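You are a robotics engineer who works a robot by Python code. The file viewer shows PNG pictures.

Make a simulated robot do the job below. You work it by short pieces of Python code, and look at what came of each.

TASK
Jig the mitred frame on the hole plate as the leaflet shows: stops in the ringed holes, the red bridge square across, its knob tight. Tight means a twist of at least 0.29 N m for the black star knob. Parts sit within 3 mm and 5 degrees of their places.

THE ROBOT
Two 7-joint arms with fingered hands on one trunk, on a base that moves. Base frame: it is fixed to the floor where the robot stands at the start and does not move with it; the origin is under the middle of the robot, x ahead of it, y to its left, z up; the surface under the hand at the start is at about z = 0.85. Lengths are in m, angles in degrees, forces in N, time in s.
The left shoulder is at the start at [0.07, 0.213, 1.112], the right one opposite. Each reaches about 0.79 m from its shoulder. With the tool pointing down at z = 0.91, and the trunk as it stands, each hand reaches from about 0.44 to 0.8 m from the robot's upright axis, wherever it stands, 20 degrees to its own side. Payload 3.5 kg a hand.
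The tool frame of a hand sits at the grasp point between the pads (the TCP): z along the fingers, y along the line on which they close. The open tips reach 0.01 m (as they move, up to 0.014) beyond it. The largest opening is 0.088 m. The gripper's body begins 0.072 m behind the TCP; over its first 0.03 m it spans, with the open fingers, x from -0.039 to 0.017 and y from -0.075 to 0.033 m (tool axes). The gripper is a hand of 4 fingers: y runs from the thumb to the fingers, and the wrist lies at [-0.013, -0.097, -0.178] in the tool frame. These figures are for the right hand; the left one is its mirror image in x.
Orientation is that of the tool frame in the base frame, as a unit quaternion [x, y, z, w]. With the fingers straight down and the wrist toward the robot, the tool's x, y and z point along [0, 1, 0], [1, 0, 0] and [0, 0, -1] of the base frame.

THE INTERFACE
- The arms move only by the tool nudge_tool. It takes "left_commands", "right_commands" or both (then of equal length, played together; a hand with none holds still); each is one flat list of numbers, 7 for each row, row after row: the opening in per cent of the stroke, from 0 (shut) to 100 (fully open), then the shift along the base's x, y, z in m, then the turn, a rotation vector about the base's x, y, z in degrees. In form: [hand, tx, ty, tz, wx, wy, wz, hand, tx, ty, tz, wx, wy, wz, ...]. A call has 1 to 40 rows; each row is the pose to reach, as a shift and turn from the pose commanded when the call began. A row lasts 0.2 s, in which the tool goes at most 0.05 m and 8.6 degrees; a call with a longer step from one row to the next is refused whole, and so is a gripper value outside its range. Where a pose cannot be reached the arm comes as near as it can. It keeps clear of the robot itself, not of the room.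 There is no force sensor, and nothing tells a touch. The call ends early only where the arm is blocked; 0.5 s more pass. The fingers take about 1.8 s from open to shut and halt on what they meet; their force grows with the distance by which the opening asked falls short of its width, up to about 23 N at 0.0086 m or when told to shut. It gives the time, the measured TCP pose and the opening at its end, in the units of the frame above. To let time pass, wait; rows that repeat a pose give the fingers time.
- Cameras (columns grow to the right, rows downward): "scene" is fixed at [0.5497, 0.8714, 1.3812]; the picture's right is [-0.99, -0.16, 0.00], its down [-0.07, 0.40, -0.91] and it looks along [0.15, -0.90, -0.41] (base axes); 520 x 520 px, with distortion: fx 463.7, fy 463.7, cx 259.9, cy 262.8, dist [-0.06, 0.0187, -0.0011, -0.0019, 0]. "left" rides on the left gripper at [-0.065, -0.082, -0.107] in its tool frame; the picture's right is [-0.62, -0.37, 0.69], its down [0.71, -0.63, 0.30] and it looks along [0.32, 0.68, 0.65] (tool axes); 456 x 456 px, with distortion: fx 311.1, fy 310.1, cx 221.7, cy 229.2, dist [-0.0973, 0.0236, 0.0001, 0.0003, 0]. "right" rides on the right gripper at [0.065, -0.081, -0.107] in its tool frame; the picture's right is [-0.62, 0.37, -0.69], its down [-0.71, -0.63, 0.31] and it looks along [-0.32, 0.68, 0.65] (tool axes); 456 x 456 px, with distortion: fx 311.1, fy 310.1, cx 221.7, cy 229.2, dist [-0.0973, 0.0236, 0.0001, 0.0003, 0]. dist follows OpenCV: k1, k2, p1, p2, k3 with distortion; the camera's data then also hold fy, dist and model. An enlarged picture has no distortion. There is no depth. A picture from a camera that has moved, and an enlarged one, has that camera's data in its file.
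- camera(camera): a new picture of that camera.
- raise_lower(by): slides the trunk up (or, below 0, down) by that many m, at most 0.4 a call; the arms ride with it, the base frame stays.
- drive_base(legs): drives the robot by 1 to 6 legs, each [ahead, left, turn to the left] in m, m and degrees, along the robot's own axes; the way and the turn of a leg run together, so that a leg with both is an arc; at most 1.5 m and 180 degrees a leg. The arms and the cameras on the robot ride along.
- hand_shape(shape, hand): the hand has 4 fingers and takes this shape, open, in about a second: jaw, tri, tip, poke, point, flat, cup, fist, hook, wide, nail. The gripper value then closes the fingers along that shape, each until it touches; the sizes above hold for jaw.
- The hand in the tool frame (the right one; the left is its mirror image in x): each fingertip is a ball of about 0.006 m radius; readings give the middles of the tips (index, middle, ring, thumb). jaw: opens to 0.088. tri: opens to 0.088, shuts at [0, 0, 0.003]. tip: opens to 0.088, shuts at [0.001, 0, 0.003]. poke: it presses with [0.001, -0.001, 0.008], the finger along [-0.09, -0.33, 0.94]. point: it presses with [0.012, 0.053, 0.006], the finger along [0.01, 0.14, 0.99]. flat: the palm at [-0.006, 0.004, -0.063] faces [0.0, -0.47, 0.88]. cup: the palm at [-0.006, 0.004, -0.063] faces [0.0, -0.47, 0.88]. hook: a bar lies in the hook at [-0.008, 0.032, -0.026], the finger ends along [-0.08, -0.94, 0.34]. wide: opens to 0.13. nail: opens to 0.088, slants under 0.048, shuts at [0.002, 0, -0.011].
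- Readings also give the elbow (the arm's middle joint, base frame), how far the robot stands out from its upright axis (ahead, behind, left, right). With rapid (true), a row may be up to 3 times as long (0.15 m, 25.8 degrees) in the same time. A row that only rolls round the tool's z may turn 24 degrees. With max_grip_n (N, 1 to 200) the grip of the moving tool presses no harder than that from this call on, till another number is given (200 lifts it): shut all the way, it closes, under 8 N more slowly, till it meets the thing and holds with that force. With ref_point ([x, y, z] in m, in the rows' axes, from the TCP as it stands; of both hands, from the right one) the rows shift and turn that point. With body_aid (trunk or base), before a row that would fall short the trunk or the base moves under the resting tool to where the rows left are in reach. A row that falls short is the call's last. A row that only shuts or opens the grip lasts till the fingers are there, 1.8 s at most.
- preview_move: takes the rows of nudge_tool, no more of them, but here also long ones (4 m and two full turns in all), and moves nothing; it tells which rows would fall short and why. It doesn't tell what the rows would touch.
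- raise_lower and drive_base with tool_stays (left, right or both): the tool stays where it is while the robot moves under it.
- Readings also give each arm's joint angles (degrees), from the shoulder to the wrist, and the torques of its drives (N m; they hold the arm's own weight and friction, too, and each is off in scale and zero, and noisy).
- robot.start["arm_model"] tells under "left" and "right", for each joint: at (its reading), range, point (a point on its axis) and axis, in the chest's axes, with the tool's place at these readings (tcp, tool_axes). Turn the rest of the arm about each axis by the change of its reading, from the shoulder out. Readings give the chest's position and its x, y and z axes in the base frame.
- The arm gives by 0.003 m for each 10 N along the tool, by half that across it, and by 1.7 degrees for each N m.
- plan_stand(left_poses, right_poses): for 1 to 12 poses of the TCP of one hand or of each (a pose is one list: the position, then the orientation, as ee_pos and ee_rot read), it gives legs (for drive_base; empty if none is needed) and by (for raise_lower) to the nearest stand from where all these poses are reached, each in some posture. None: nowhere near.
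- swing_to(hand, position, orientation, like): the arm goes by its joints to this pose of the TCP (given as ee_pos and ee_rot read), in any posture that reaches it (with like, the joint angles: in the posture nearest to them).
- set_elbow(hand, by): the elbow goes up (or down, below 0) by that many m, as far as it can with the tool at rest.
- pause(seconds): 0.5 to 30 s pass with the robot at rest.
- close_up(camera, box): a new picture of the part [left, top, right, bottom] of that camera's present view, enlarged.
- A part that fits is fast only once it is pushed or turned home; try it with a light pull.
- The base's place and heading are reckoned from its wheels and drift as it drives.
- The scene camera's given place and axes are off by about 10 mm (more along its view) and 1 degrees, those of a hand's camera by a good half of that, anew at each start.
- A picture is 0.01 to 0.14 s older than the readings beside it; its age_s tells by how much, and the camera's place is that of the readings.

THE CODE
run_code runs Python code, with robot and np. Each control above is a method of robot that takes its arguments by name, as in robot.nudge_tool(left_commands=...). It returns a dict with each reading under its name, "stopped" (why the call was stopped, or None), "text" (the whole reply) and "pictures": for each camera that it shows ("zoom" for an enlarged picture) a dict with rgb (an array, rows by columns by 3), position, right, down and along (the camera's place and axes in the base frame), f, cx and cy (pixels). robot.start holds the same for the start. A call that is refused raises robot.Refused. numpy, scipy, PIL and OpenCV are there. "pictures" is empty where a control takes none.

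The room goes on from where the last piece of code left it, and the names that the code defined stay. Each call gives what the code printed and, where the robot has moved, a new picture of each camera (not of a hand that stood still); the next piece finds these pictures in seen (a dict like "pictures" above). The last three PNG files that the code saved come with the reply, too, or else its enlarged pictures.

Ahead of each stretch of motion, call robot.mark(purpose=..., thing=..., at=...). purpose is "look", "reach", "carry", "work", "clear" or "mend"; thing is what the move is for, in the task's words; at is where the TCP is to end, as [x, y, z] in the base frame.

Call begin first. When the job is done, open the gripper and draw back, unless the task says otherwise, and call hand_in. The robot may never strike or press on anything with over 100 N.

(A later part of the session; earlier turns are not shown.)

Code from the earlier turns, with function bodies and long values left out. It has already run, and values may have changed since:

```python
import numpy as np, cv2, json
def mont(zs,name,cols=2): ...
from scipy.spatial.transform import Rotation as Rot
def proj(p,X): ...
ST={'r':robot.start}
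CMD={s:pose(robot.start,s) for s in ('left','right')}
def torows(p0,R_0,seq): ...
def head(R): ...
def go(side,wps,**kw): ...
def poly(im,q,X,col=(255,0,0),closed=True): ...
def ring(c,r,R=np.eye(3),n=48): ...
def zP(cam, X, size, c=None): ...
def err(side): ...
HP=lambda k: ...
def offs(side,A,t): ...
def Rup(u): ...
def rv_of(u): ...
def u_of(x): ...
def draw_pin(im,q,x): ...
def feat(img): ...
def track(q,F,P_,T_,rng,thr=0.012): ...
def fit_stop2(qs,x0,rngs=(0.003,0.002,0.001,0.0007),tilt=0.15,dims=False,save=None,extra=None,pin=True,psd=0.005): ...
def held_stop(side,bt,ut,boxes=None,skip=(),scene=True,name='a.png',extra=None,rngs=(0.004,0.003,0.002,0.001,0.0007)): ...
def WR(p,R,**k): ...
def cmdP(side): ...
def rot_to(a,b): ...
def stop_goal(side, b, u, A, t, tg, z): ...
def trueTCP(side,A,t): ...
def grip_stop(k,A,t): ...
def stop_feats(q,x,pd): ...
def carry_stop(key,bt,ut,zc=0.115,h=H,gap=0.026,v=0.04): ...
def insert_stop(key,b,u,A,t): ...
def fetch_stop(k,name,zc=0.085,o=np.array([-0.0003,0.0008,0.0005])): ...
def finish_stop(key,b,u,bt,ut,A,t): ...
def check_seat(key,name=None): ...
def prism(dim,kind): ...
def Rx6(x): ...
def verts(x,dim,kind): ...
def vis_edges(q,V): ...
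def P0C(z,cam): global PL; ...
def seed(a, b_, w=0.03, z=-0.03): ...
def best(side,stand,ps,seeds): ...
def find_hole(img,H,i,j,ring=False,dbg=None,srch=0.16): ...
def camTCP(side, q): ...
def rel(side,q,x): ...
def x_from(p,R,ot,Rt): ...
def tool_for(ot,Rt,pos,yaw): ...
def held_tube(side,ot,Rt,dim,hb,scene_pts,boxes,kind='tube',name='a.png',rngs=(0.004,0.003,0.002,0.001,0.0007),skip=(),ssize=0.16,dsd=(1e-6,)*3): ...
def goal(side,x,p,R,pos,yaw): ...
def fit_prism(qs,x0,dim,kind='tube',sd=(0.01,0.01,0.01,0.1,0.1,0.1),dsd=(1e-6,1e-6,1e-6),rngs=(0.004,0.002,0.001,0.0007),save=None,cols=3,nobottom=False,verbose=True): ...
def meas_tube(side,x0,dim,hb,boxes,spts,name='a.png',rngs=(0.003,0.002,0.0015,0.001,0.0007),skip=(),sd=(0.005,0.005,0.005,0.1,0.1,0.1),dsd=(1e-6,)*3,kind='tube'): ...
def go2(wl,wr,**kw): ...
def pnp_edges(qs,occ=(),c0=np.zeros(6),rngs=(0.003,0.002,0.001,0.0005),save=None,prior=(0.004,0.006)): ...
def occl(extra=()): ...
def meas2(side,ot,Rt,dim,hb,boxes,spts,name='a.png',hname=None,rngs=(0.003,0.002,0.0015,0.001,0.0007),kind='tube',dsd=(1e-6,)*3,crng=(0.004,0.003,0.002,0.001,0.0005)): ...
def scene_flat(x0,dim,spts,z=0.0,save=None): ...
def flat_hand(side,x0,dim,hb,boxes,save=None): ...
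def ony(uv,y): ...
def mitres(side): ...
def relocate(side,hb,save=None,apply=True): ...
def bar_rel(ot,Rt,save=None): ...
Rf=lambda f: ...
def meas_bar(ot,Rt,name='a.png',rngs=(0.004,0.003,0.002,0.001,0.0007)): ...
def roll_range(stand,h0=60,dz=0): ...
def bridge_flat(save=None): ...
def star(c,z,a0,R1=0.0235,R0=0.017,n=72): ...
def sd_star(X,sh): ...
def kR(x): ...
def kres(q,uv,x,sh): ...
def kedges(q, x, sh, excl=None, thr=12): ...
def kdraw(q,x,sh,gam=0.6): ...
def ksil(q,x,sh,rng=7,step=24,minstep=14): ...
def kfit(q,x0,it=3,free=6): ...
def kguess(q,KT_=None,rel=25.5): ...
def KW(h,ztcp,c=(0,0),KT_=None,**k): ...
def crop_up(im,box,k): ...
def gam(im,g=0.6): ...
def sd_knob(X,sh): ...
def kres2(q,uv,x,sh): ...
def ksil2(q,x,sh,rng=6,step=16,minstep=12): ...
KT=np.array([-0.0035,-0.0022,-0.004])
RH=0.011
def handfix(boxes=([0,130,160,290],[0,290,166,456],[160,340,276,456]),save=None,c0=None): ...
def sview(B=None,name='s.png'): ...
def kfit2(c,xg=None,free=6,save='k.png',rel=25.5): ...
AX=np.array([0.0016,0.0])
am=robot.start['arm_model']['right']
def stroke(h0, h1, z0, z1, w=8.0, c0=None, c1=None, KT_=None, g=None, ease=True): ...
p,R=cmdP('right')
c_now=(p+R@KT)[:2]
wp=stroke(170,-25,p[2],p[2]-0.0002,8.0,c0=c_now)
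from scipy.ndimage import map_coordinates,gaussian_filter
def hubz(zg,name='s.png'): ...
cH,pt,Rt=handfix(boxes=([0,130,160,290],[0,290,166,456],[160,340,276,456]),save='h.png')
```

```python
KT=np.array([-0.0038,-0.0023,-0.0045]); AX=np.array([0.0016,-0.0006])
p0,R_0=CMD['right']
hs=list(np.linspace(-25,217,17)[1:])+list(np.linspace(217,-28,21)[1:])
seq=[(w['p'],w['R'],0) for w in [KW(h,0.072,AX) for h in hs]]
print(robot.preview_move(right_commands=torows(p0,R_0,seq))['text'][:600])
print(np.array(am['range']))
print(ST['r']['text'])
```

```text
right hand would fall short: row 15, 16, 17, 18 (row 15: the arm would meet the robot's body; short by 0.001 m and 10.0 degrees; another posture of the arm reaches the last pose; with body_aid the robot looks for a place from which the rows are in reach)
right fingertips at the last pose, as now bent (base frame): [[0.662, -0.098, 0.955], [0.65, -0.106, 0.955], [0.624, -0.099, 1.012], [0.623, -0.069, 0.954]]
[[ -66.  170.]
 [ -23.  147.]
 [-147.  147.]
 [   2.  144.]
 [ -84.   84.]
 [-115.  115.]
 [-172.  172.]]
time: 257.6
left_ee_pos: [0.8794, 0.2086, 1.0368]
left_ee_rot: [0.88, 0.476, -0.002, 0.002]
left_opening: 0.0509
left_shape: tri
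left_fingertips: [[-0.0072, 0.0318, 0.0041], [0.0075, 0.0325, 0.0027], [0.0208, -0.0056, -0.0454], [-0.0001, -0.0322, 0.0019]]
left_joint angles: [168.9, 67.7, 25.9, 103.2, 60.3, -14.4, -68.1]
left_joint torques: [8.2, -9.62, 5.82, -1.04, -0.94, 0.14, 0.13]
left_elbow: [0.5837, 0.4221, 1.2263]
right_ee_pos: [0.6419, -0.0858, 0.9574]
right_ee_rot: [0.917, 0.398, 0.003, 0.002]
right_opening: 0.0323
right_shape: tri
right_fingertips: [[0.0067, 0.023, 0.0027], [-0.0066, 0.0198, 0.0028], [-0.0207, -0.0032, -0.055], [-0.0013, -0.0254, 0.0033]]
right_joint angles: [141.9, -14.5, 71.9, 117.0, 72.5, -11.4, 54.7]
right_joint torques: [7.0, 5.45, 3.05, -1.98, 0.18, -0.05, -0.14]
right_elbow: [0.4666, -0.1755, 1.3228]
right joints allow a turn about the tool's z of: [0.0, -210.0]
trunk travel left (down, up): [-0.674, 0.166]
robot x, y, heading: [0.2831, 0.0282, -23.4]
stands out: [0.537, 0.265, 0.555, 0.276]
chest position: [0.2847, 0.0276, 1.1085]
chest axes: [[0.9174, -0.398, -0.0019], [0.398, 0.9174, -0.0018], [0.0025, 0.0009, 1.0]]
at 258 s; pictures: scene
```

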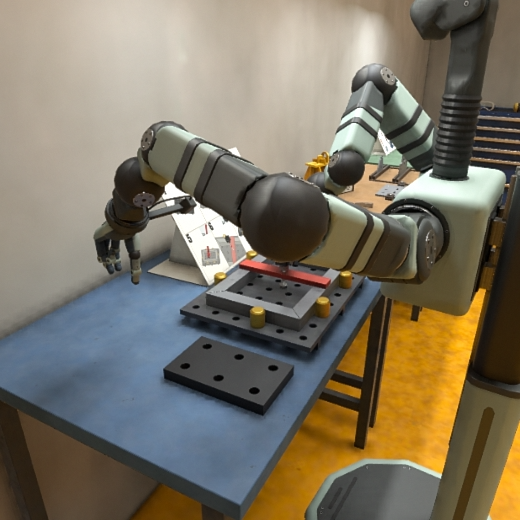

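```python
def windback(h1,z,w=16,g=76):
    p,R=cmdP('right'); h0=head(R); c_now=(p+R@KT)[:2]
    if h0>190: h0-=360
    wp=[dict(g=g,n=1)]+stroke(h0,h1,z,z,w,c0=c_now)
    robot.mark(purpose='reach',thing='black star knob',at=wp[-1]['p'].tolist())
    return go('right',wp)
try:
    windback(157.5,0.0722)
except robot.Refused as e: print('refused',e)
print(ST['r']['right_fingertips'],ST['r']['right_joint torques'])
cH,pt,Rt=handfix()
print('axis in tool',(Rt.T@(np.array([0,0,pt[2]])-pt)*1000).round(2))
xk=kfit2(cH,xg=[0,0,0.0792,182.6,0,0]); zh=hubz(0.047)
```

```text
t=262.1 right plate [-0.0016 -0.0016  0.0716] head 157.85 zaxis [-0.0069  0.0045 -1.    ] open 0.0681 meas-cmd(mm) [ 0.3945  1.6444 -0.573 ] q [129.5, 0.1, 47.1, 90.8, 10.7, -71.5, -131.3] stopped None
[[0.0073, 0.0401, 0.0043], [-0.0069, 0.0389, 0.004], [-0.0204, -0.0059, -0.0472], [-0.0009, -0.0401, 0.0025]] [13.24, 2.97, 4.11, -3.27, -0.37, -0.28, -0.12]
edges 271 / 276 d mm [ 1.4479 -2.5942 -0.8728] deg [-0.1701  0.0772  0.0925] sd [0.1187 0.1236 0.071 ]
true TCP [-2.65 -2.24 74.54] head 157.77 zaxis [-0.0063  0.0048 -1.    ] true-cmd [-0.67  0.99  2.34]
axis in tool [-3.08 -1.61 -0.01]
knob top [ 0.29 -0.2  79.6 ] ang 181.7 tilt [-0.04  0.69] inl 77 / 102 | in tool [-3.01 -1.92 -5.07] lobe rel 23.9
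hub bottom z 46.94 score 5.8
at 262 s; pictures: scene, right, k.png, s.png
```

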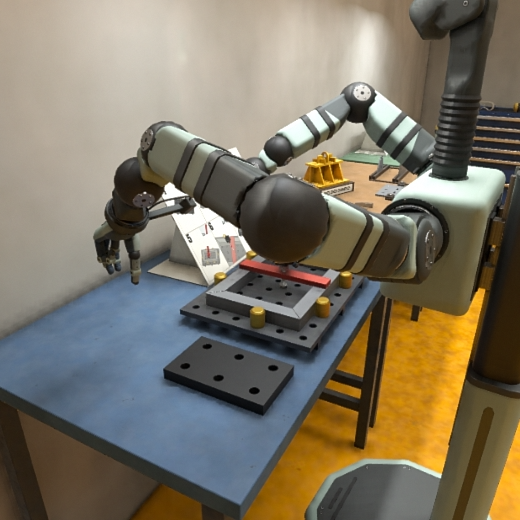

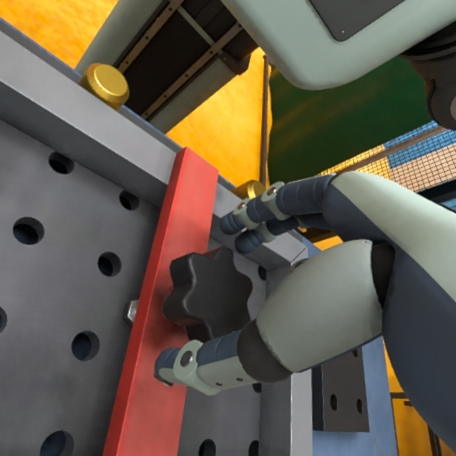

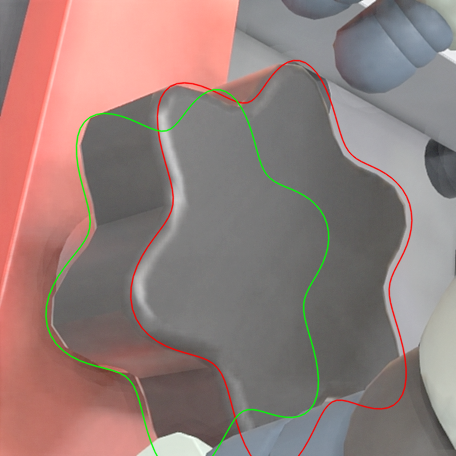

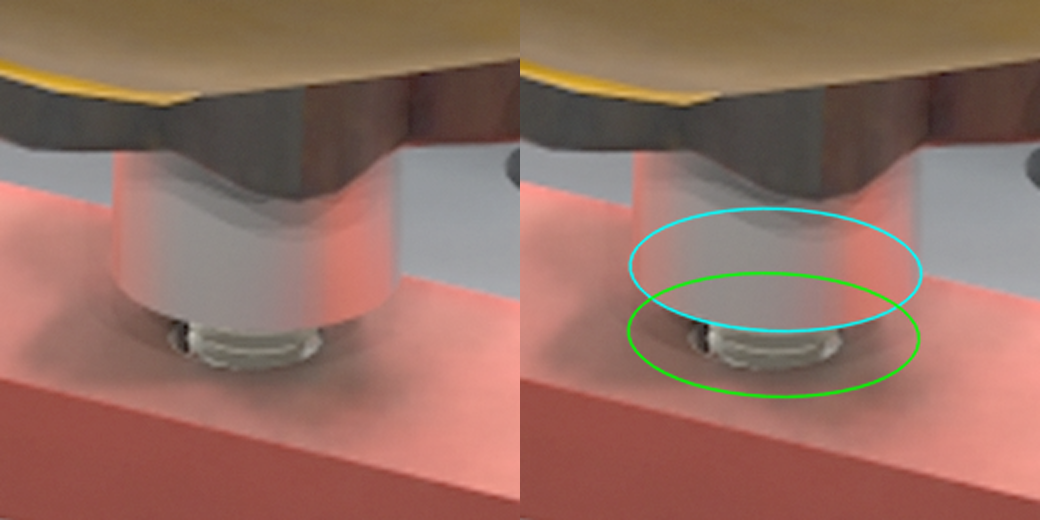

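```python
LOG=[]
def turn(h1,dz,w=12,close=True,grip=14):
    p,R=cmdP('right'); h0=head(R); c_now=(p+R@KT)[:2]
    wp=([dict(g=0,n=1)] if close else [])+stroke(h0,h1,p[2],p[2]-dz,w,c0=c_now)
    robot.mark(purpose='work',thing='black star knob',at=wp[-1]['p'].tolist())
    r=go('right',wp,max_grip_n=grip)
    print('tips',r['right_fingertips'],'tq',r['right_joint torques'])
    LOG.append((h1,r['right_joint angles'],r['right_joint torques'],r['right_fingertips']))
    return r
def look(zg,ang=None,save=None):
    global cH,xk
    cH,pt,Rt=handfix()
    print('axis in tool',(Rt.T@(np.array([0,0,pt[2]])-pt)*1000).round(2)[:2])
    xk=kfit2(cH,xg=[0,0,zg+0.0323,head(Rt)+26 if ang is None else ang,0,0],save=save); return hubz(zg)
turn(-22.5,0.001)
zh=look(0.0462)
```

```text
t=267.4 right plate [0.0062 0.0039 0.0704] head -22.30 zaxis [ 0.0027 -0.0029 -1.    ] open 0.0336 meas-cmd(mm) [ 0.9858  1.9144 -0.773 ] q [144.2, -14.6, 70.1, 118.2, 68.4, -11.2, 53.6] stopped None
tips [[0.0067, 0.023, 0.0023], [-0.0079, 0.0201, 0.0033], [-0.0211, -0.0041, -0.0549], [0.0003, -0.0253, 0.0015]] tq [8.42, 6.36, 2.74, -3.51, 0.64, 0.58, -0.12]
edges 297 / 308 d mm [ 0.889   0.7692 -4.1338] deg [-0.1096  0.0519  0.0291] sd [0.1113 0.12   0.066 ]
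true TCP [ 3.25  2.71 73.46] head -22.45 zaxis [ 0.0033 -0.0048 -1.    ] true-cmd [-1.93  0.68  2.26]
axis in tool [-3.74 -1.97]
knob top [-0.24  0.21 78.75] ang 3.9 tilt [-0.24 -0.84] inl 76 / 77 | in tool [-3.66 -2.25 -5.28] lobe rel 26.4
hub bottom z 46.22 score 8.2
at 267 s; pictures: scene, right, s.png
```

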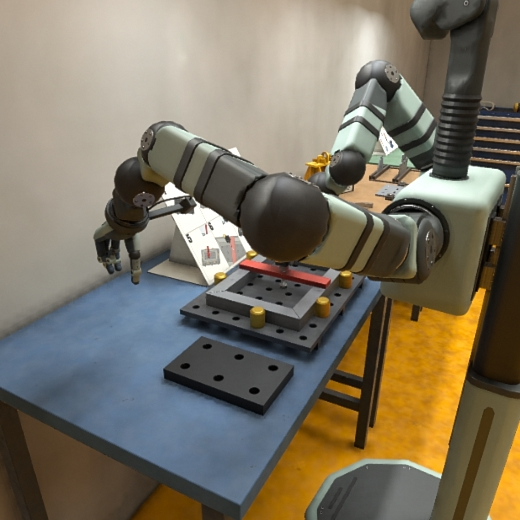

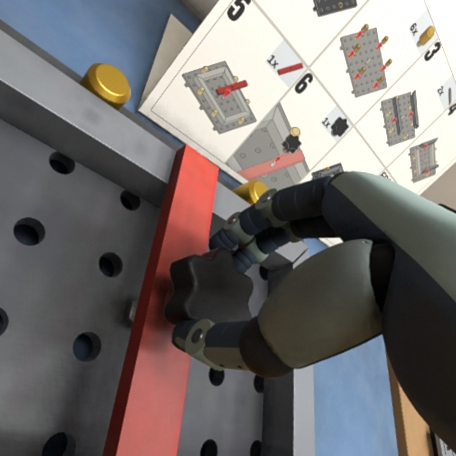

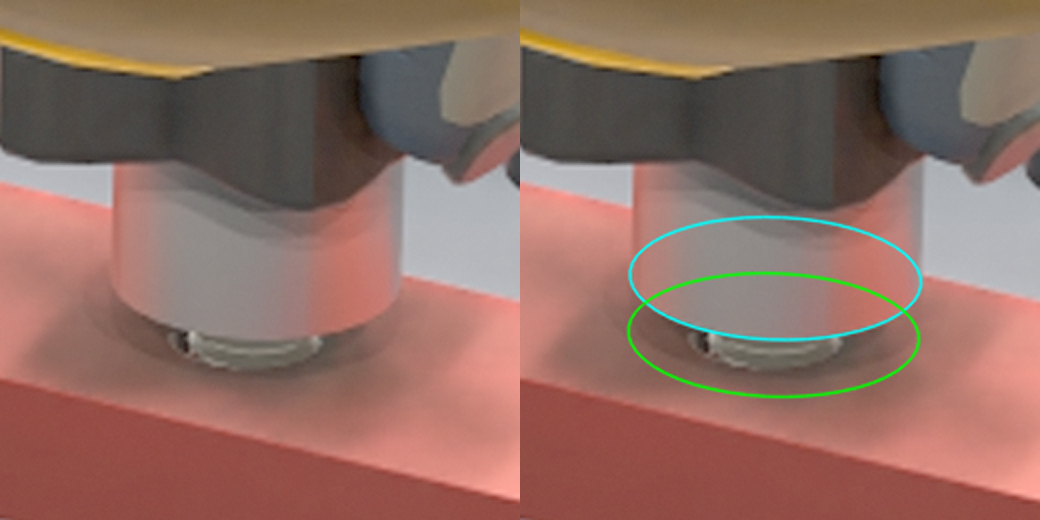

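```python
for i in range(4):
    zc=zh+0.0722-0.04695
    windback(xk[3]%60+180-25.0 if xk[3]%60<30 else xk[3]%60+120-25.0,zc)
    turn(-22.5,0.0009)
    z_old=zh; zh=look(zh-0.00075)
    if abs((z_old-zh)-0.00075)>0.0003 or abs(((xk[3]+30)%60-30)-3.9)>5: print('unexpected; stop'); break
```

```text
t=271.9 right plate [-0.     -0.0034  0.0707] head 159.24 zaxis [-0.0056  0.0029 -1.    ] open 0.0682 meas-cmd(mm) [ 1.8759 -0.0694 -0.743 ] q [128.9, -0.5, 47.5, 90.0, 12.9, -72.0, -134.0] stopped None
t=277.3 right plate [0.0056 0.003  0.0705] head -22.45 zaxis [ 0.0057 -0.0002 -1.    ] open 0.0330 meas-cmd(mm) [ 0.4479  0.9976 -0.043 ] q [143.1, -14.4, 70.5, 118.4, 69.5, -10.3, 54.0] stopped None
tips [[0.0083, 0.0231, 0.0034], [-0.0065, 0.0205, 0.0034], [-0.0202, -0.0038, -0.0549], [-0.0003, -0.0249, 0.002]] tq [9.04, 6.73, 2.14, -3.75, 1.28, 0.79, -0.08]
edges 298 / 309 d mm [ 0.4182  1.5807 -5.3424] deg [ 0.2228  0.0026 -0.164 ] sd [0.1105 0.1186 0.0646]
true TCP [ 3.2   2.9  72.51] head -22.2 zaxis [ 0.0066 -0.0012 -1.    ] true-cmd [-1.97  0.87  1.94]
axis in tool [-3.9  -1.87]
knob top [-0.12  0.04 77.8 ] ang 5.3 tilt [-0.38 -0.87] inl 81 / 82 | in tool [-3.9  -1.96 -5.31] lobe rel 27.5
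hub bottom z 45.53 score 8.6
t=281.7 right plate [-0.0025 -0.001   0.0692] head 160.26 zaxis [-0.0085  0.0001 -1.    ] open 0.0679 meas-cmd(mm) [-0.6871  2.4493 -1.553 ] q [129.2, -1.0, 47.5, 89.8, 12.8, -72.8, -134.6] stopped None
t=286.8 right plate [0.0061 0.0037 0.0685] head -22.40 zaxis [-0.0016 -0.0042 -1.    ] open 0.0348 meas-cmd(mm) [ 0.9541  1.6931 -1.353 ] q [142.3, -14.1, 70.9, 118.0, 70.4, -10.3, 53.4] stopped None
tips [[0.0076, 0.0227, 0.0031], [-0.0067, 0.0203, 0.0032], [-0.0209, -0.0034, -0.0555], [0.0001, -0.0275, 0.0017]] tq [8.9, 6.5, 3.22, -3.66, 0.66, 0.6, -0.12]
edges 293 / 304 d mm [ 1.1507  1.9583 -3.3456] deg [-0.0602  0.0233  0.1349] sd [0.1137 0.121  0.0679]
true TCP [ 3.79  2.22 71.99] head -22.57 zaxis [ 0.0028 -0.003  -1.    ] true-cmd [-1.39  0.19  2.11]
axis in tool [-3.51 -2.65]
knob top [-0.19  0.12 77.14] ang 4.8 tilt [-0.28 -0.92] inl 85 / 85 | in tool [-3.47 -2.85 -5.15] lobe rel 27.3
hub bottom z 44.76 score 8.2
t=291.0 right plate [ 0.0003 -0.0016  0.0685] head 159.75 zaxis [-0.0084  0.003  -1.    ] open 0.0674 meas-cmd(mm) [ 2.185   1.7832 -1.483 ] q [128.6, -0.5, 48.4, 89.8, 15.2, -72.3, -136.0] stopped None
t=296.5 right plate [0.0065 0.0033 0.0689] head -22.40 zaxis [ 0.  0. -1.] open 0.0339 meas-cmd(mm) [ 1.3018  1.2819 -0.183 ] q [143.6, -14.6, 69.8, 118.3, 68.3, -10.7, 53.8] stopped None
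tips [[0.0081, 0.0237, 0.0031], [-0.0078, 0.0196, 0.003], [-0.0209, -0.0041, -0.0551], [0.0003, -0.0262, 0.0033]] tq [8.18, 6.28, 2.56, -2.61, 0.82, 0.32, -0.14]
edges 297 / 308 d mm [ 0.9549  2.2166 -3.4453] deg [-0.1148  0.0888  0.0727] sd [0.1099 0.1159 0.065 ]
true TCP [ 3.67  2.42 71.27] head -22.51 zaxis [-0.0013 -0.0031 -1.    ] true-cmd [-1.51  0.39  2.16]
axis in tool [-3.64 -2.46]
knob top [-0.36  0.37 76.7 ] ang 3.1 tilt [ 0.02 -0.71] inl 76 / 79 | in tool [-3.45 -2.94 -5.42] lobe rel 25.6
hub bottom z 43.99 score 9.5
t=300.8 right plate [-0.0007 -0.0004  0.0687] head 158.11 zaxis [-0.0085  0.0003 -1.    ] open 0.0682 meas-cmd(mm) [ 1.2533  2.8188 -0.513 ] q [129.0, -0.3, 46.9, 90.6, 11.0, -71.3, -131.9] stopped None
t=306.3 right plate [0.0057 0.0042 0.0682] head -22.56 zaxis [ 0.0028 -0.0001 -1.    ] open 0.0326 meas-cmd(mm) [ 0.4799  2.1676 -0.113 ] q [143.3, -14.6, 70.1, 118.3, 68.9, -10.5, 54.1] stopped None
tips [[0.0075, 0.0224, 0.0028], [-0.0069, 0.0199, 0.0042], [-0.0211, -0.0043, -0.0547], [0.0003, -0.0257, 0.0025]] tq [7.44, 5.88, 2.59, -2.56, 0.4, 0.31, -0.15]
edges 293 / 304 d mm [ 1.7524  2.4126 -3.4433] deg [ 0.2742 -0.0651 -0.071 ] sd [0.1089 0.1176 0.0638]
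true TCP [ 3.36  1.99 70.17] head -22.38 zaxis [ 0.0071 -0.001  -0.9999] true-cmd [-1.82 -0.05  1.83]
axis in tool [-3.11 -2.35]
knob top [-0.38  0.34 75.98] ang 4.1 tilt [-0.06 -0.73] inl 74 / 75 | in tool [-2.93 -2.79 -5.84] lobe rel 26.5
hub bottom z 43.26 score 6.8
at 306 s; pictures: scene, right, s.png
```

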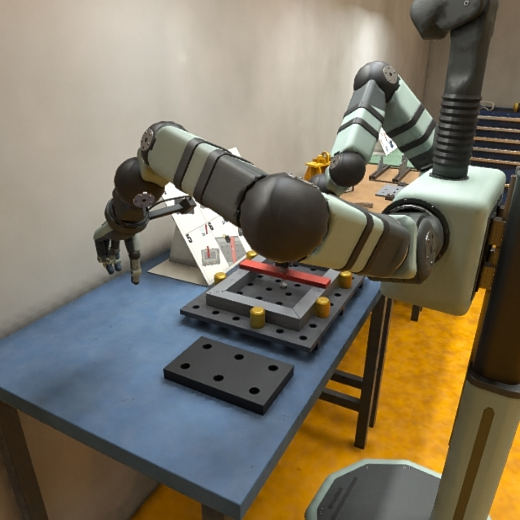

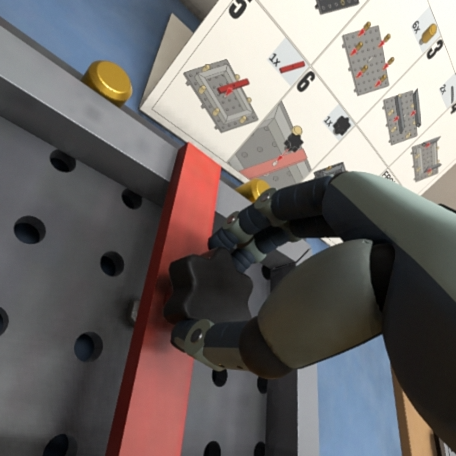

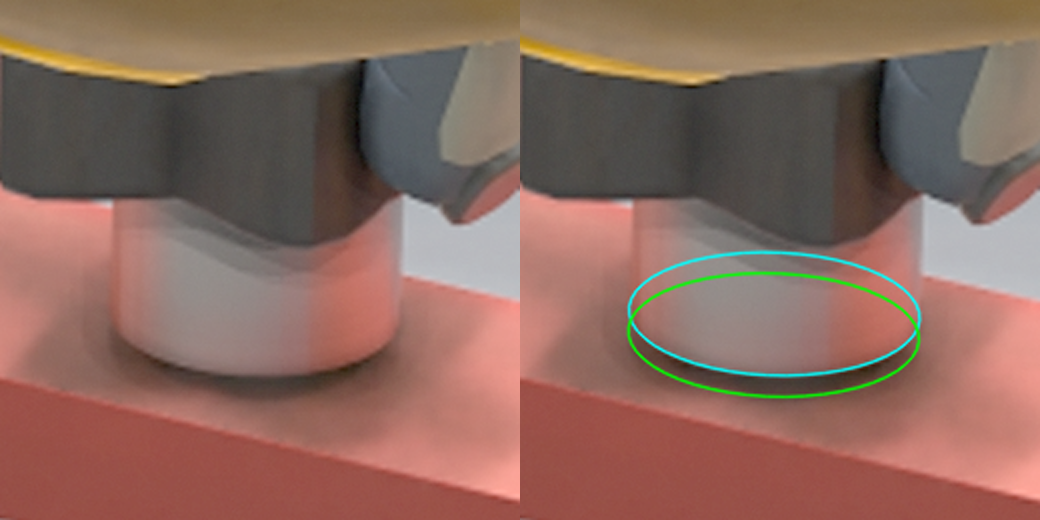

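```python
zc=zh+0.0722-0.04695
windback(xk[3]%60+180-25.0,zc)
turn(-22.5,0.0009)
zh=look(zh-0.00075)
```

```text
t=310.6 right plate [ 0.0003 -0.0016  0.0685] head 159.60 zaxis [-0.007   0.0015 -1.    ] open 0.0673 meas-cmd(mm) [2.215  1.7451 0.017 ] q [129.1, -1.0, 46.7, 90.1, 11.1, -72.1, -133.3] stopped None
t=316.0 right plate [0.0067 0.0038 0.0669] head -22.30 zaxis [ 0.0071  0.0012 -1.    ] open 0.0341 meas-cmd(mm) [ 1.555   1.7877 -0.683 ] q [142.5, -14.6, 70.4, 118.3, 69.7, -9.7, 54.1] stopped None
tips [[0.0071, 0.0233, 0.0036], [-0.0079, 0.0203, 0.003], [-0.0209, -0.0045, -0.0547], [-0.0011, -0.0258, 0.0017]] tq [9.53, 6.98, 2.47, -3.66, 1.07, 0.81, -0.07]
edges 294 / 307 d mm [ 1.6526  2.8926 -3.3432] deg [ 0.7768 -0.3607 -0.8908] sd [0.1077 0.1158 0.0611]
true TCP [ 3.76  3.14 69.61] head -21.28 zaxis [ 0.0069 -0.0004 -0.9999] true-cmd [-1.42  1.11  2.  ]
axis in tool [-4.29 -2.36]
knob top [-0.29  0.21 75.06] ang 4.8 tilt [-0.08 -0.8 ] inl 75 / 76 | in tool [-4.18 -2.67 -5.48] lobe rel 26.0
hub bottom z 42.47 score 7.1
at 316 s; pictures: scene, s.png
```

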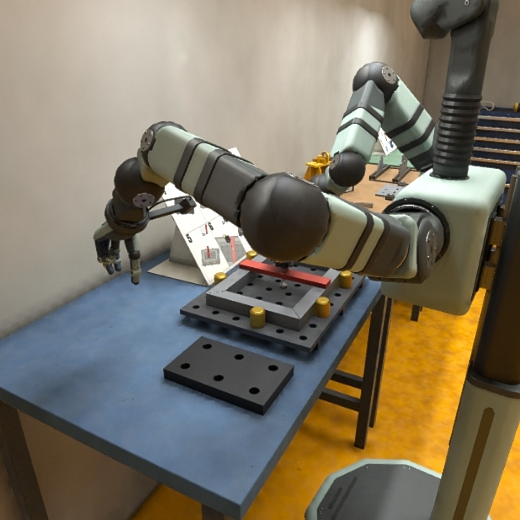

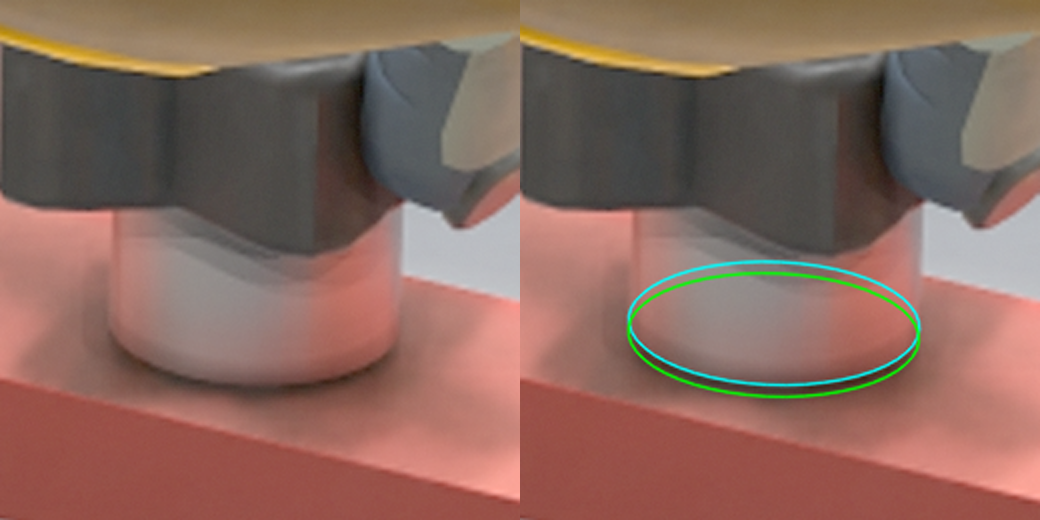

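```python
zc=zh+0.0722-0.04695
windback(xk[3]%60+180-25.0,zc)
def state(save=None):
    global cH,xk
    cH,pt,Rt=handfix()
    print('axis in tool',(Rt.T@(np.array([0,0,pt[2]])-pt)*1000).round(2)[:2])
    xk=kfit2(cH,xg=[0,0,zh+0.0323,head(Rt)+RELG,0,0],save=save); return (xk[3]-head(Rt))%60
RELG=27
for h1,cl in ((100,True),(55,False),(15,False),(-22.5,False)):
    turn(h1,0.0002,w=10,close=cl,grip=25)
    rel=state('k.png'); zh=hubz(zh-0.0002)
    if rel>30 or abs(ST['r']['right_joint torques'][6]+0.13)>0.17: print('resistance'); break
```

```text
t=320.5 right plate [-0.001  -0.0016  0.0671] head 159.85 zaxis [-0.007   0.0015 -1.    ] open 0.0654 meas-cmd(mm) [ 0.9208  1.7828 -0.593 ] q [128.4, -0.8, 48.0, 89.7, 14.5, -72.1, -135.7] stopped None
t=323.6 right plate [-0.0012  0.0037  0.0655] head 99.81 zaxis [-0.0029 -0.0049 -1.    ] open 0.0336 meas-cmd(mm) [ 1.3068  2.6895 -1.993 ] q [124.5, 21.8, 61.3, 113.6, 23.1, -27.9, -87.5] stopped None
tips [[0.0077, 0.0238, 0.0033], [-0.0065, 0.0214, 0.0032], [-0.0213, -0.004, -0.055], [-0.0003, -0.0251, 0.0025]] tq [12.95, 0.83, 6.57, -2.95, -1.31, 0.17, -0.23]
edges 210 / 217 d mm [-1.5114 -3.2735 -3.6083] deg [-0.1948  0.1783 -0.0187] sd [0.1951 0.131  0.0742]
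true TCP [-3.41  0.94 69.2 ] head 99.73 zaxis [-0.0017 -0.0024 -0.9999] true-cmd [-0.87 -0.06  1.68]
axis in tool [-3.2  -1.51]
knob top [-0.02 -0.18 74.78] ang 126.3 tilt [0.85 0.32] inl 85 / 90 | in tool [-3.14 -1.69 -5.58] lobe rel 26.6
hub bottom z 42.31 score 3.8
t=325.2 right plate [0.0008 0.0054 0.0667] head 55.18 zaxis [ 0.0003  0.002  -1.    ] open 0.0309 meas-cmd(mm) [ 1.0148  1.9696 -0.593 ] q [130.0, 20.7, 64.9, 128.4, 34.3, 4.6, -40.1] stopped None
tips [[0.0078, 0.0229, 0.0036], [-0.0086, 0.0199, 0.0037], [-0.0212, -0.003, -0.0553], [-0.0003, -0.0251, 0.0025]] tq [11.71, 1.4, 6.29, -3.21, -0.96, 0.75, -0.13]
edges 303 / 312 d mm [-1.0587  0.1878 -3.9552] deg [ 0.2181  0.0097 -0.0697] sd [0.1374 0.1178 0.0622]
true TCP [-1.74  3.3  69.21] head 55.33 zaxis [ 0.0008  0.0019 -1.    ] true-cmd [-1.54 -0.17  1.89]
axis in tool [-3.3  -1.72]
knob top [-0.12 -0.06 74.41] ang 80.9 tilt [ 0.42 -0.69] inl 70 / 76 | in tool [-3.23 -1.83 -5.21] lobe rel 25.6
hub bottom z 41.03 score 3.6
t=326.7 right plate [0.0032 0.005  0.0681] head 14.77 zaxis [ 0.001   0.0018 -1.    ] open 0.0303 meas-cmd(mm) [0.3546 1.2922 1.007 ] q [139.1, 1.5, 68.3, 129.7, 55.0, 9.5, 18.0] stopped None
tips [[0.0078, 0.0229, 0.0036], [-0.0086, 0.0199, 0.0037], [-0.0212, -0.003, -0.0553], [-0.0011, -0.0249, 0.0023]] tq [10.9, 4.41, 3.71, -4.32, 0.87, 1.0, -0.12]
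edges 326 / 335 d mm [ 0.7921  0.5777 -3.8964] deg [ 0.2474 -0.0037 -0.2644] sd [0.1109 0.1023 0.0504]
true TCP [ 0.79  4.31 69.05] head 15.09 zaxis [ 0.0032  0.0012 -1.    ] true-cmd [-2.05  0.65  1.93]
axis in tool [-3.96 -1.88]
knob top [ 0.01 -0.1  74.  ] ang 42.6 tilt [ 0.59 -0.34] inl 91 / 93 | in tool [-4.06 -1.89 -4.96] lobe rel 27.5
hub bottom z 38.83 score 14.1
t=328.1 right plate [0.0059 0.0052 0.0653] head -22.56 zaxis [ 0.0015  0.0014 -1.    ] open 0.0306 meas-cmd(mm) [ 0.7649  3.2111 -1.593 ] q [142.0, -14.4, 70.7, 118.3, 70.1, -9.8, 54.1] stopped None
tips [[0.0078, 0.0229, 0.0036], [-0.007, 0.0215, 0.0032], [-0.0212, -0.003, -0.0553], [-0.0016, -0.0254, 0.0017]] tq [8.89, 6.06, 2.01, -1.79, 1.21, 0.08, -0.22]
edges 297 / 310 d mm [ 1.0912  2.2504 -3.2772] deg [-0.18   0.1    0.029] sd [0.1093 0.1125 0.0622]
true TCP [ 3.13  3.45 68.72] head -22.6 zaxis [ 0.0032  0.0004 -1.    ] true-cmd [-2.05  1.42  1.8 ]
axis in tool [-4.39 -1.56]
knob top [-0.29  0.18 74.29] ang 6.6 tilt [ 0.04 -0.78] inl 90 / 91 | in tool [-4.33 -1.88 -5.58] lobe rel 29.2
hub bottom z 38.99 score 8.6
at 328 s; pictures: scene, right, k.png, s.png
```

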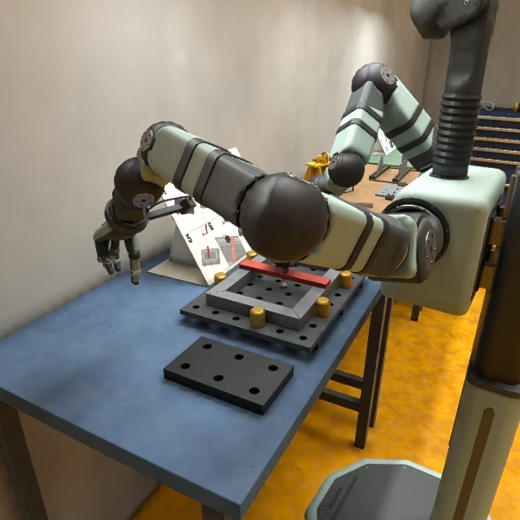

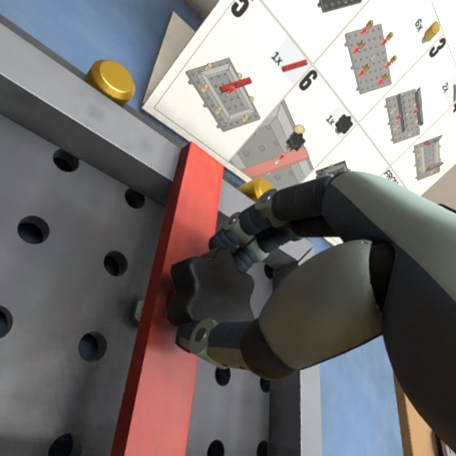

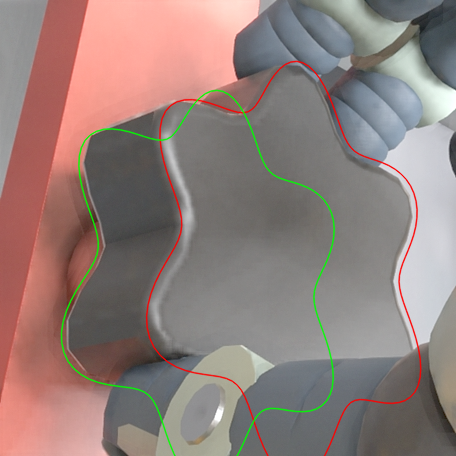

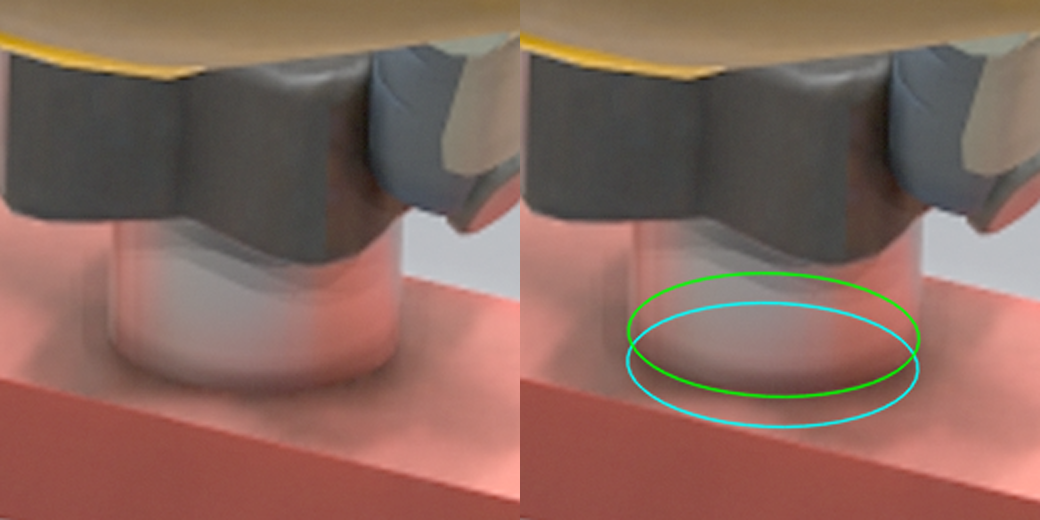

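```python
zh=0.0417
windback(162.0,zh+0.0722-0.04695)
RELG=24; state()
go('right',[dict(g=0,n=1)],max_grip_n=25); print(ST['r']['right_fingertips'],ST['r']['right_joint torques'])
turn(147,0.00005,w=5,close=False,grip=25)
RELG=30; rel=state('k.png')
```

```text
t=332.6 right plate [-0.     -0.0021  0.0674] head 162.26 zaxis [-0.0071  0.0042 -1.    ] open 0.0671 meas-cmd(mm) [1.7263 1.379  0.477 ] q [128.7, -2.0, 47.0, 89.1, 13.6, -73.2, -137.4] stopped None
edges 265 / 273 d mm [ 1.1433 -4.4123 -1.2169] deg [0.0039 0.1128 0.0941] sd [0.1058 0.1182 0.0614]
true TCP [-2.05 -1.93 69.3 ] head 162.14 zaxis [-0.0084  0.0042 -1.    ] true-cmd [-0.29  1.57  2.35]
axis in tool [-2.47 -1.36]
knob top [ 0.06 -0.06 74.02] ang 185.9 tilt [0.52 0.37] inl 90 / 103 | in tool [-2.44 -1.39 -4.74] lobe rel 23.8
t=334.7 right plate [-0.0002 -0.0022  0.0672] head 161.90 zaxis [-0.0071  0.0042 -1.    ] open 0.0314 meas-cmd(mm) [1.5366 1.3158 0.277 ] q [128.7, -1.9, 47.1, 89.2, 13.7, -73.1, -137.1] stopped None
[[0.0065, 0.0244, 0.0024], [-0.0071, 0.0209, 0.0026], [-0.0209, -0.0054, -0.0494], [0.0002, -0.0244, 0.0028]] [13.7, 3.64, 4.5, -3.21, -0.5, -0.14, -0.2]
t=335.8 right plate [-0.0011 -0.0022  0.0663] head 147.06 zaxis [-0.0044 -0.0009 -1.    ] open 0.0304 meas-cmd(mm) [ 1.3197  0.3787 -0.573 ] q [126.4, 5.7, 52.9, 94.3, 19.2, -63.9, -127.0] stopped None
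tips [[0.0077, 0.0235, 0.0029], [-0.0071, 0.0209, 0.0026], [-0.0206, -0.0037, -0.0552], [-0.0009, -0.0245, 0.002]] tq [13.21, 2.39, 5.42, -3.86, -0.8, 0.04, -0.17]
edges 264 / 274 d mm [ 0.3244 -4.7237 -1.9743] deg [-0.1133 -0.023  -0.1745] sd [0.1211 0.1469 0.0801]
true TCP [-3.31 -2.75 69.13] head 147.09 zaxis [-0.0021  0.0021 -1.    ] true-cmd [-0.91 -0.22  2.23]
axis in tool [-4.11 -1.28]
knob top [ 0.23 -0.31 74.36] ang 175.8 tilt [0.25 0.53] inl 81 / 88 | in tool [-3.98 -1.63 -5.24] lobe rel 28.7
at 336 s; pictures: scene, right, k.png
```

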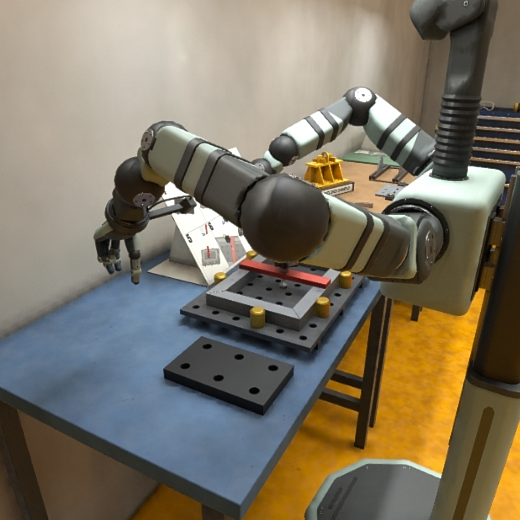

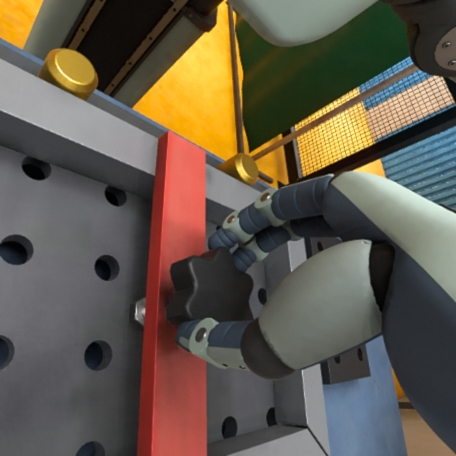

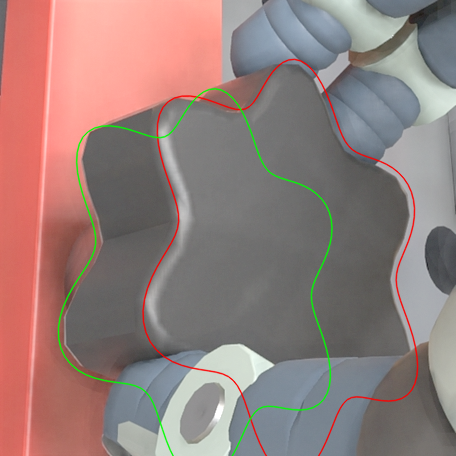

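```python
h=147
for i in range(6):
    h-=20
    turn(h,0.00005,w=6,close=False,grip=25)
    RELG=rel+2; rel=state('k.png')
    if rel>32.5 or ST['r']['right_joint torques'][6]>0.03: print('resistance'); break
```

```text
t=337.2 right plate [-0.002   0.0007  0.0663] head 127.06 zaxis [ 0.0009 -0.0018 -1.    ] open 0.0308 meas-cmd(mm) [ 0.7924  1.7409 -0.523 ] q [124.7, 14.0, 57.6, 102.2, 20.9, -49.4, -110.6] stopped None
tips [[0.0077, 0.0235, 0.0029], [-0.0071, 0.0209, 0.0026], [-0.0206, -0.0037, -0.0552], [-0.0003, -0.0251, 0.0021]] tq [12.95, 1.76, 5.55, -3.48, -0.98, 0.43, -0.25]
edges 214 / 223 d mm [-0.1563 -2.8592 -3.464 ] deg [-0.0176  0.0806  0.0339] sd [0.1189 0.1735 0.0849]
true TCP [-3.62 -0.77 68.98] head 127.13 zaxis [ 0.0013 -0.0001 -1.    ] true-cmd [-0.8   0.28  2.13]
axis in tool [-3.36 -1.57]
knob top [ 0.08 -0.3  74.26] ang 154.1 tilt [0.56 0.3 ] inl 79 / 84 | in tool [-3.25 -1.86 -5.27] lobe rel 27.0
t=338.5 right plate [-0.0019  0.0015  0.0665] head 107.61 zaxis [-0.0076 -0.0025 -1.    ] open 0.0304 meas-cmd(mm) [ 0.8382  0.9929 -0.273 ] q [123.3, 20.6, 61.5, 110.3, 23.5, -34.0, -94.6] stopped None
tips [[0.0077, 0.0235, 0.0029], [-0.0071, 0.0209, 0.0026], [-0.0206, -0.0037, -0.0552], [-0.001, -0.0254, 0.0015]] tq [12.99, 1.53, 6.75, -3.56, -1.18, 0.91, -0.08]
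edges 206 / 208 d mm [-0.9876 -3.1254 -2.8261] deg [ 0.0111  0.058  -0.1996] sd [0.1842 0.1625 0.0936]
true TCP [-4.02  0.4  69.01] head 107.59 zaxis [-0.0048 -0.0003 -1.    ] true-cmd [-1.31 -0.09  2.21]
axis in tool [-3.71 -1.6 ]
knob top [ 0.08 -0.18 74.05] ang 137.2 tilt [0.97 0.51] inl 86 / 93 | in tool [-3.7  -1.79 -5.06] lobe rel 29.6
t=339.9 right plate [-0.0031  0.0033  0.0667] head 87.91 zaxis [-0.0068  0.0051 -1.    ] open 0.0296 meas-cmd(mm) [-1.0264  1.3886 -0.023 ] q [124.5, 24.1, 63.0, 118.6, 25.2, -18.1, -76.9] stopped None
tips [[0.0086, 0.0214, 0.0028], [-0.0059, 0.0204, 0.0035], [-0.0206, -0.0037, -0.0552], [-0.0045, -0.0249, 0.0017]] tq [12.39, 1.08, 5.83, -4.32, -0.9, 1.29, -0.01]
edges 255 / 259 d mm [-1.2765 -1.7327 -3.1088] deg [-0.1047  0.1308  0.0023] sd [0.1471 0.1023 0.0517]
true TCP [-4.85  1.6  68.79] head 87.78 zaxis [-0.0051  0.0047 -1.    ] true-cmd [-2.78 -0.29  2.04]
axis in tool [-4.91 -1.41]
knob top [-0.01 -0.2  74.01] ang 122.4 tilt [0.59 0.5 ] inl 67 / 89 | in tool [-4.89 -1.58 -5.25] lobe rel 34.6
resistance
at 340 s; pictures: scene, right, k.png
```

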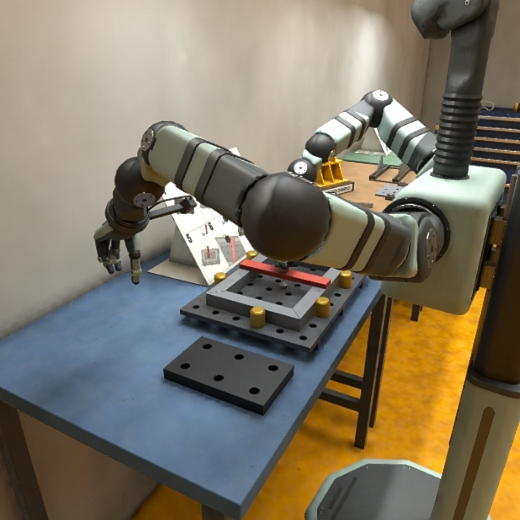

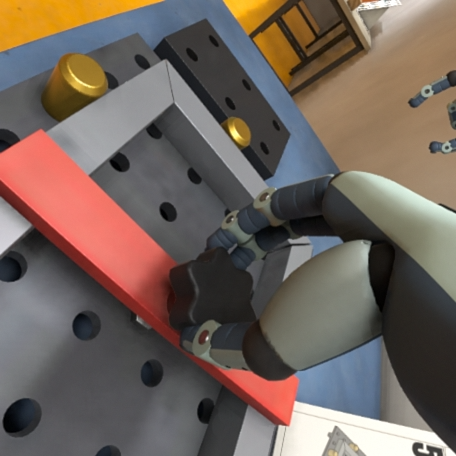

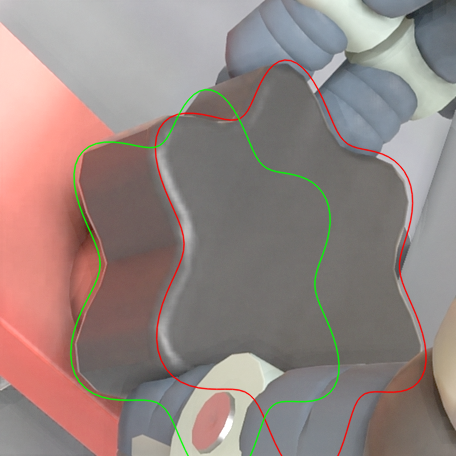

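```python
A_=np.array(am['axis']);P_=np.array(am['point']);Tt=np.array(am['tool_axes']);tc=np.array(am['tcp'])
for T_ in (Tt,Tt.T): print('J7 axis in tool',(T_@A_[6]).round(3),'point',(T_@(P_[6]-tc)).round(3))
h=77
turn(h,0.00003,w=4,close=False,grip=25)
RELG=rel+4; rel=state('k.png')
print(bridge_flat('b.png'))
```

```text
J7 axis in tool [0.    0.602 0.799] point [-0.013 -0.064 -0.134]
J7 axis in tool [-0.004  0.606  0.796] point [-0.012 -0.064 -0.134]
t=341.0 right plate [-0.004   0.0039  0.0666] head 78.40 zaxis [-0.0002  0.004  -1.    ] open 0.0293 meas-cmd(mm) [-2.3692  1.4528 -0.093 ] q [124.9, 24.8, 64.8, 122.2, 28.2, -10.3, -67.5] stopped None
tips [[0.0089, 0.0222, 0.0028], [-0.0059, 0.0204, 0.0035], [-0.0206, -0.0037, -0.0552], [-0.0031, -0.0251, 0.0019]] tq [12.13, 1.95, 5.96, -4.47, -0.88, 1.29, 0.19]
edges 261 / 268 d mm [-2.488  -2.1361 -2.9253] deg [-0.0348  0.0873  0.0528] sd [0.1535 0.1278 0.0531]
true TCP [-4.14  2.32 68.76] head 78.12 zaxis [ 0.0001  0.0054 -1.0001] true-cmd [-2.56 -0.17  2.04]
axis in tool [-4.53 -1.42]
knob top [-0.   -0.17 73.77] ang 113.2 tilt [0.93 0.28] inl 58 / 76 | in tool [-4.56 -1.56 -5.02] lobe rel 35.1
fit [-0.16  0.74 30.2 ] tilt [-0. -0.] yaw -0.86 dim [219.8  32.   11.2] inl 261 / 262
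[-0.0002  0.0007  0.0302 -0.     -0.     -0.0149  0.2198  0.032   0.0112]
at 341 s; pictures: scene, right, k.png, b.png
```

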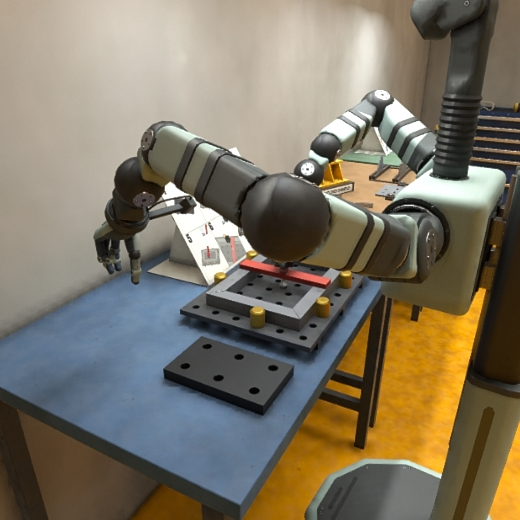

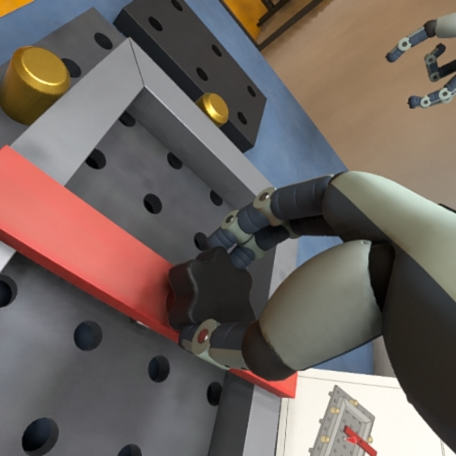

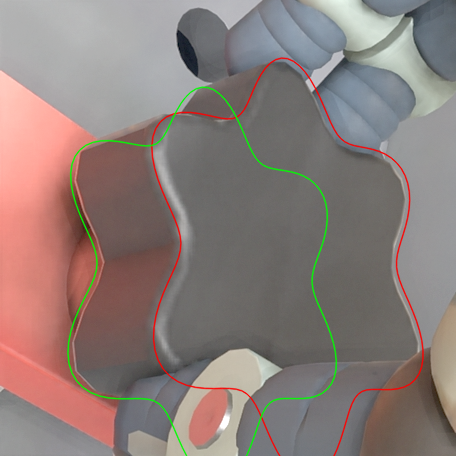

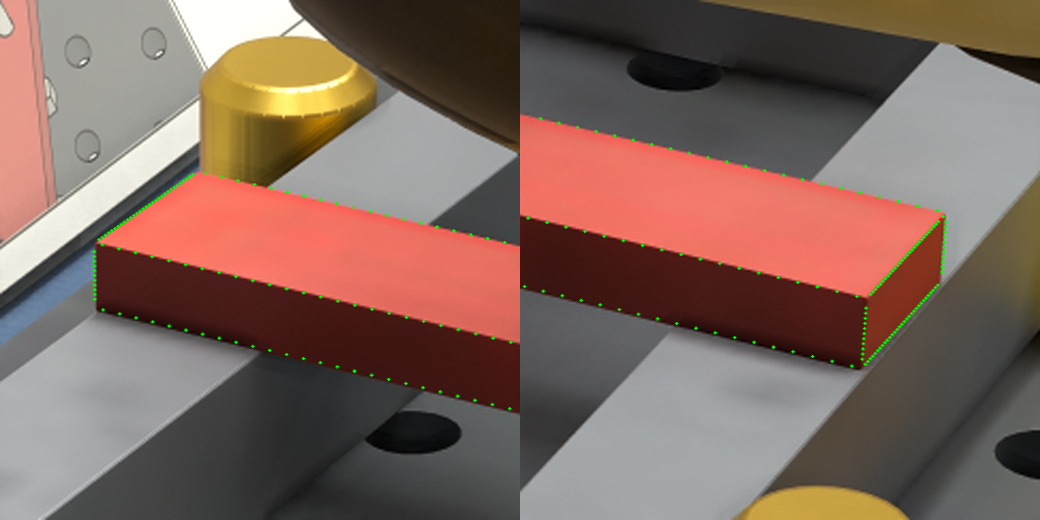

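```python
def jac(qdeg,r):
    ax=np.array(am['axis'],float).copy(); pt=np.array(am['point'],float).copy(); tcp=np.array(am['tcp'],float).copy()
    for j in range(7):
        Rj=Rot.from_rotvec(ax[j]/np.linalg.norm(ax[j])*np.radians(qdeg[j]-am['at'][j])).as_matrix(); o=pt[j].copy()
        ax[j+1:]=ax[j+1:]@Rj.T; pt[j+1:]=(pt[j+1:]-o)@Rj.T+o; tcp=Rj@(tcp-o)+o
    return np.c_[np.cross(ax,tcp-pt),ax]    # rows: joints; cols: F, M in chest axes
for l in LOG: print(l[0],l[2],[l[3][i][0] for i in (0,1,3)])
def twist(l,base):
    J=jac(l[1],None); d=np.array(l[2])-np.array(base); sd=np.array([0.5,0.5,0.4,0.3,0.1,0.1,0.04]); pr=np.array([6,6,8,0.15,0.15,2])
    A=np.r_[J/sd[:,None],np.diag(1/pr)]; w=np.linalg.lstsq(A,np.r_[d/sd,np.zeros(6)],rcond=None)[0]; C=np.linalg.inv(A.T@A)
    print(l[0],'F',w[:3].round(1),'M',w[3:].round(2),'sd Mz',np.sqrt(C[5,5]).round(2))
free={l[0]:np.array(l[2]) for l in LOG if l[0] in (100,55,15,147,127)}
hs=sorted(free); 
def base(h): return [np.interp(h,hs,[free[k][j] for k in hs]) for j in range(7)]
for l in LOG[-3:]: twist(l,base(l[0]))
```

```text
-22.5 [8.42, 6.36, 2.74, -3.51, 0.64, 0.58, -0.12] [0.0067, -0.0079, 0.0003]
-22.5 [9.04, 6.73, 2.14, -3.75, 1.28, 0.79, -0.08] [0.0083, -0.0065, -0.0003]
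-22.5 [8.9, 6.5, 3.22, -3.66, 0.66, 0.6, -0.12] [0.0076, -0.0067, 0.0001]
-22.5 [8.18, 6.28, 2.56, -2.61, 0.82, 0.32, -0.14] [0.0081, -0.0078, 0.0003]
-22.5 [7.44, 5.88, 2.59, -2.56, 0.4, 0.31, -0.15] [0.0075, -0.0069, 0.0003]
-22.5 [9.53, 6.98, 2.47, -3.66, 1.07, 0.81, -0.07] [0.0071, -0.0079, -0.0011]
100 [12.95, 0.83, 6.57, -2.95, -1.31, 0.17, -0.23] [0.0077, -0.0065, -0.0003]
55 [11.71, 1.4, 6.29, -3.21, -0.96, 0.75, -0.13] [0.0078, -0.0086, -0.0003]
15 [10.9, 4.41, 3.71, -4.32, 0.87, 1.0, -0.12] [0.0078, -0.0086, -0.0011]
-22.5 [8.89, 6.06, 2.01, -1.79, 1.21, 0.08, -0.22] [0.0078, -0.007, -0.0016]
147 [13.21, 2.39, 5.42, -3.86, -0.8, 0.04, -0.17] [0.0077, -0.0071, -0.0009]
127 [12.95, 1.76, 5.55, -3.48, -0.98, 0.43, -0.25] [0.0077, -0.0071, -0.0003]
107 [12.99, 1.53, 6.75, -3.56, -1.18, 0.91, -0.08] [0.0077, -0.0071, -0.001]
87 [12.39, 1.08, 5.83, -4.32, -0.9, 1.29, -0.01] [0.0086, -0.0059, -0.0045]
77 [12.13, 1.95, 5.96, -4.47, -0.88, 1.29, 0.19] [0.0089, -0.0059, -0.0031]
107 F [ 1.1  1.4 -0.8] M [-0.   -0.12 -0.34] sd Mz 0.09
87 F [ 3.1  2.  -2.8] M [-0.02 -0.04 -0.39] sd Mz 0.09
77 F [ 2.5  1.2 -1.2] M [ 0.03  0.   -0.54] sd Mz 0.09
at 341 s; pictures: none, as the robot has not moved
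```

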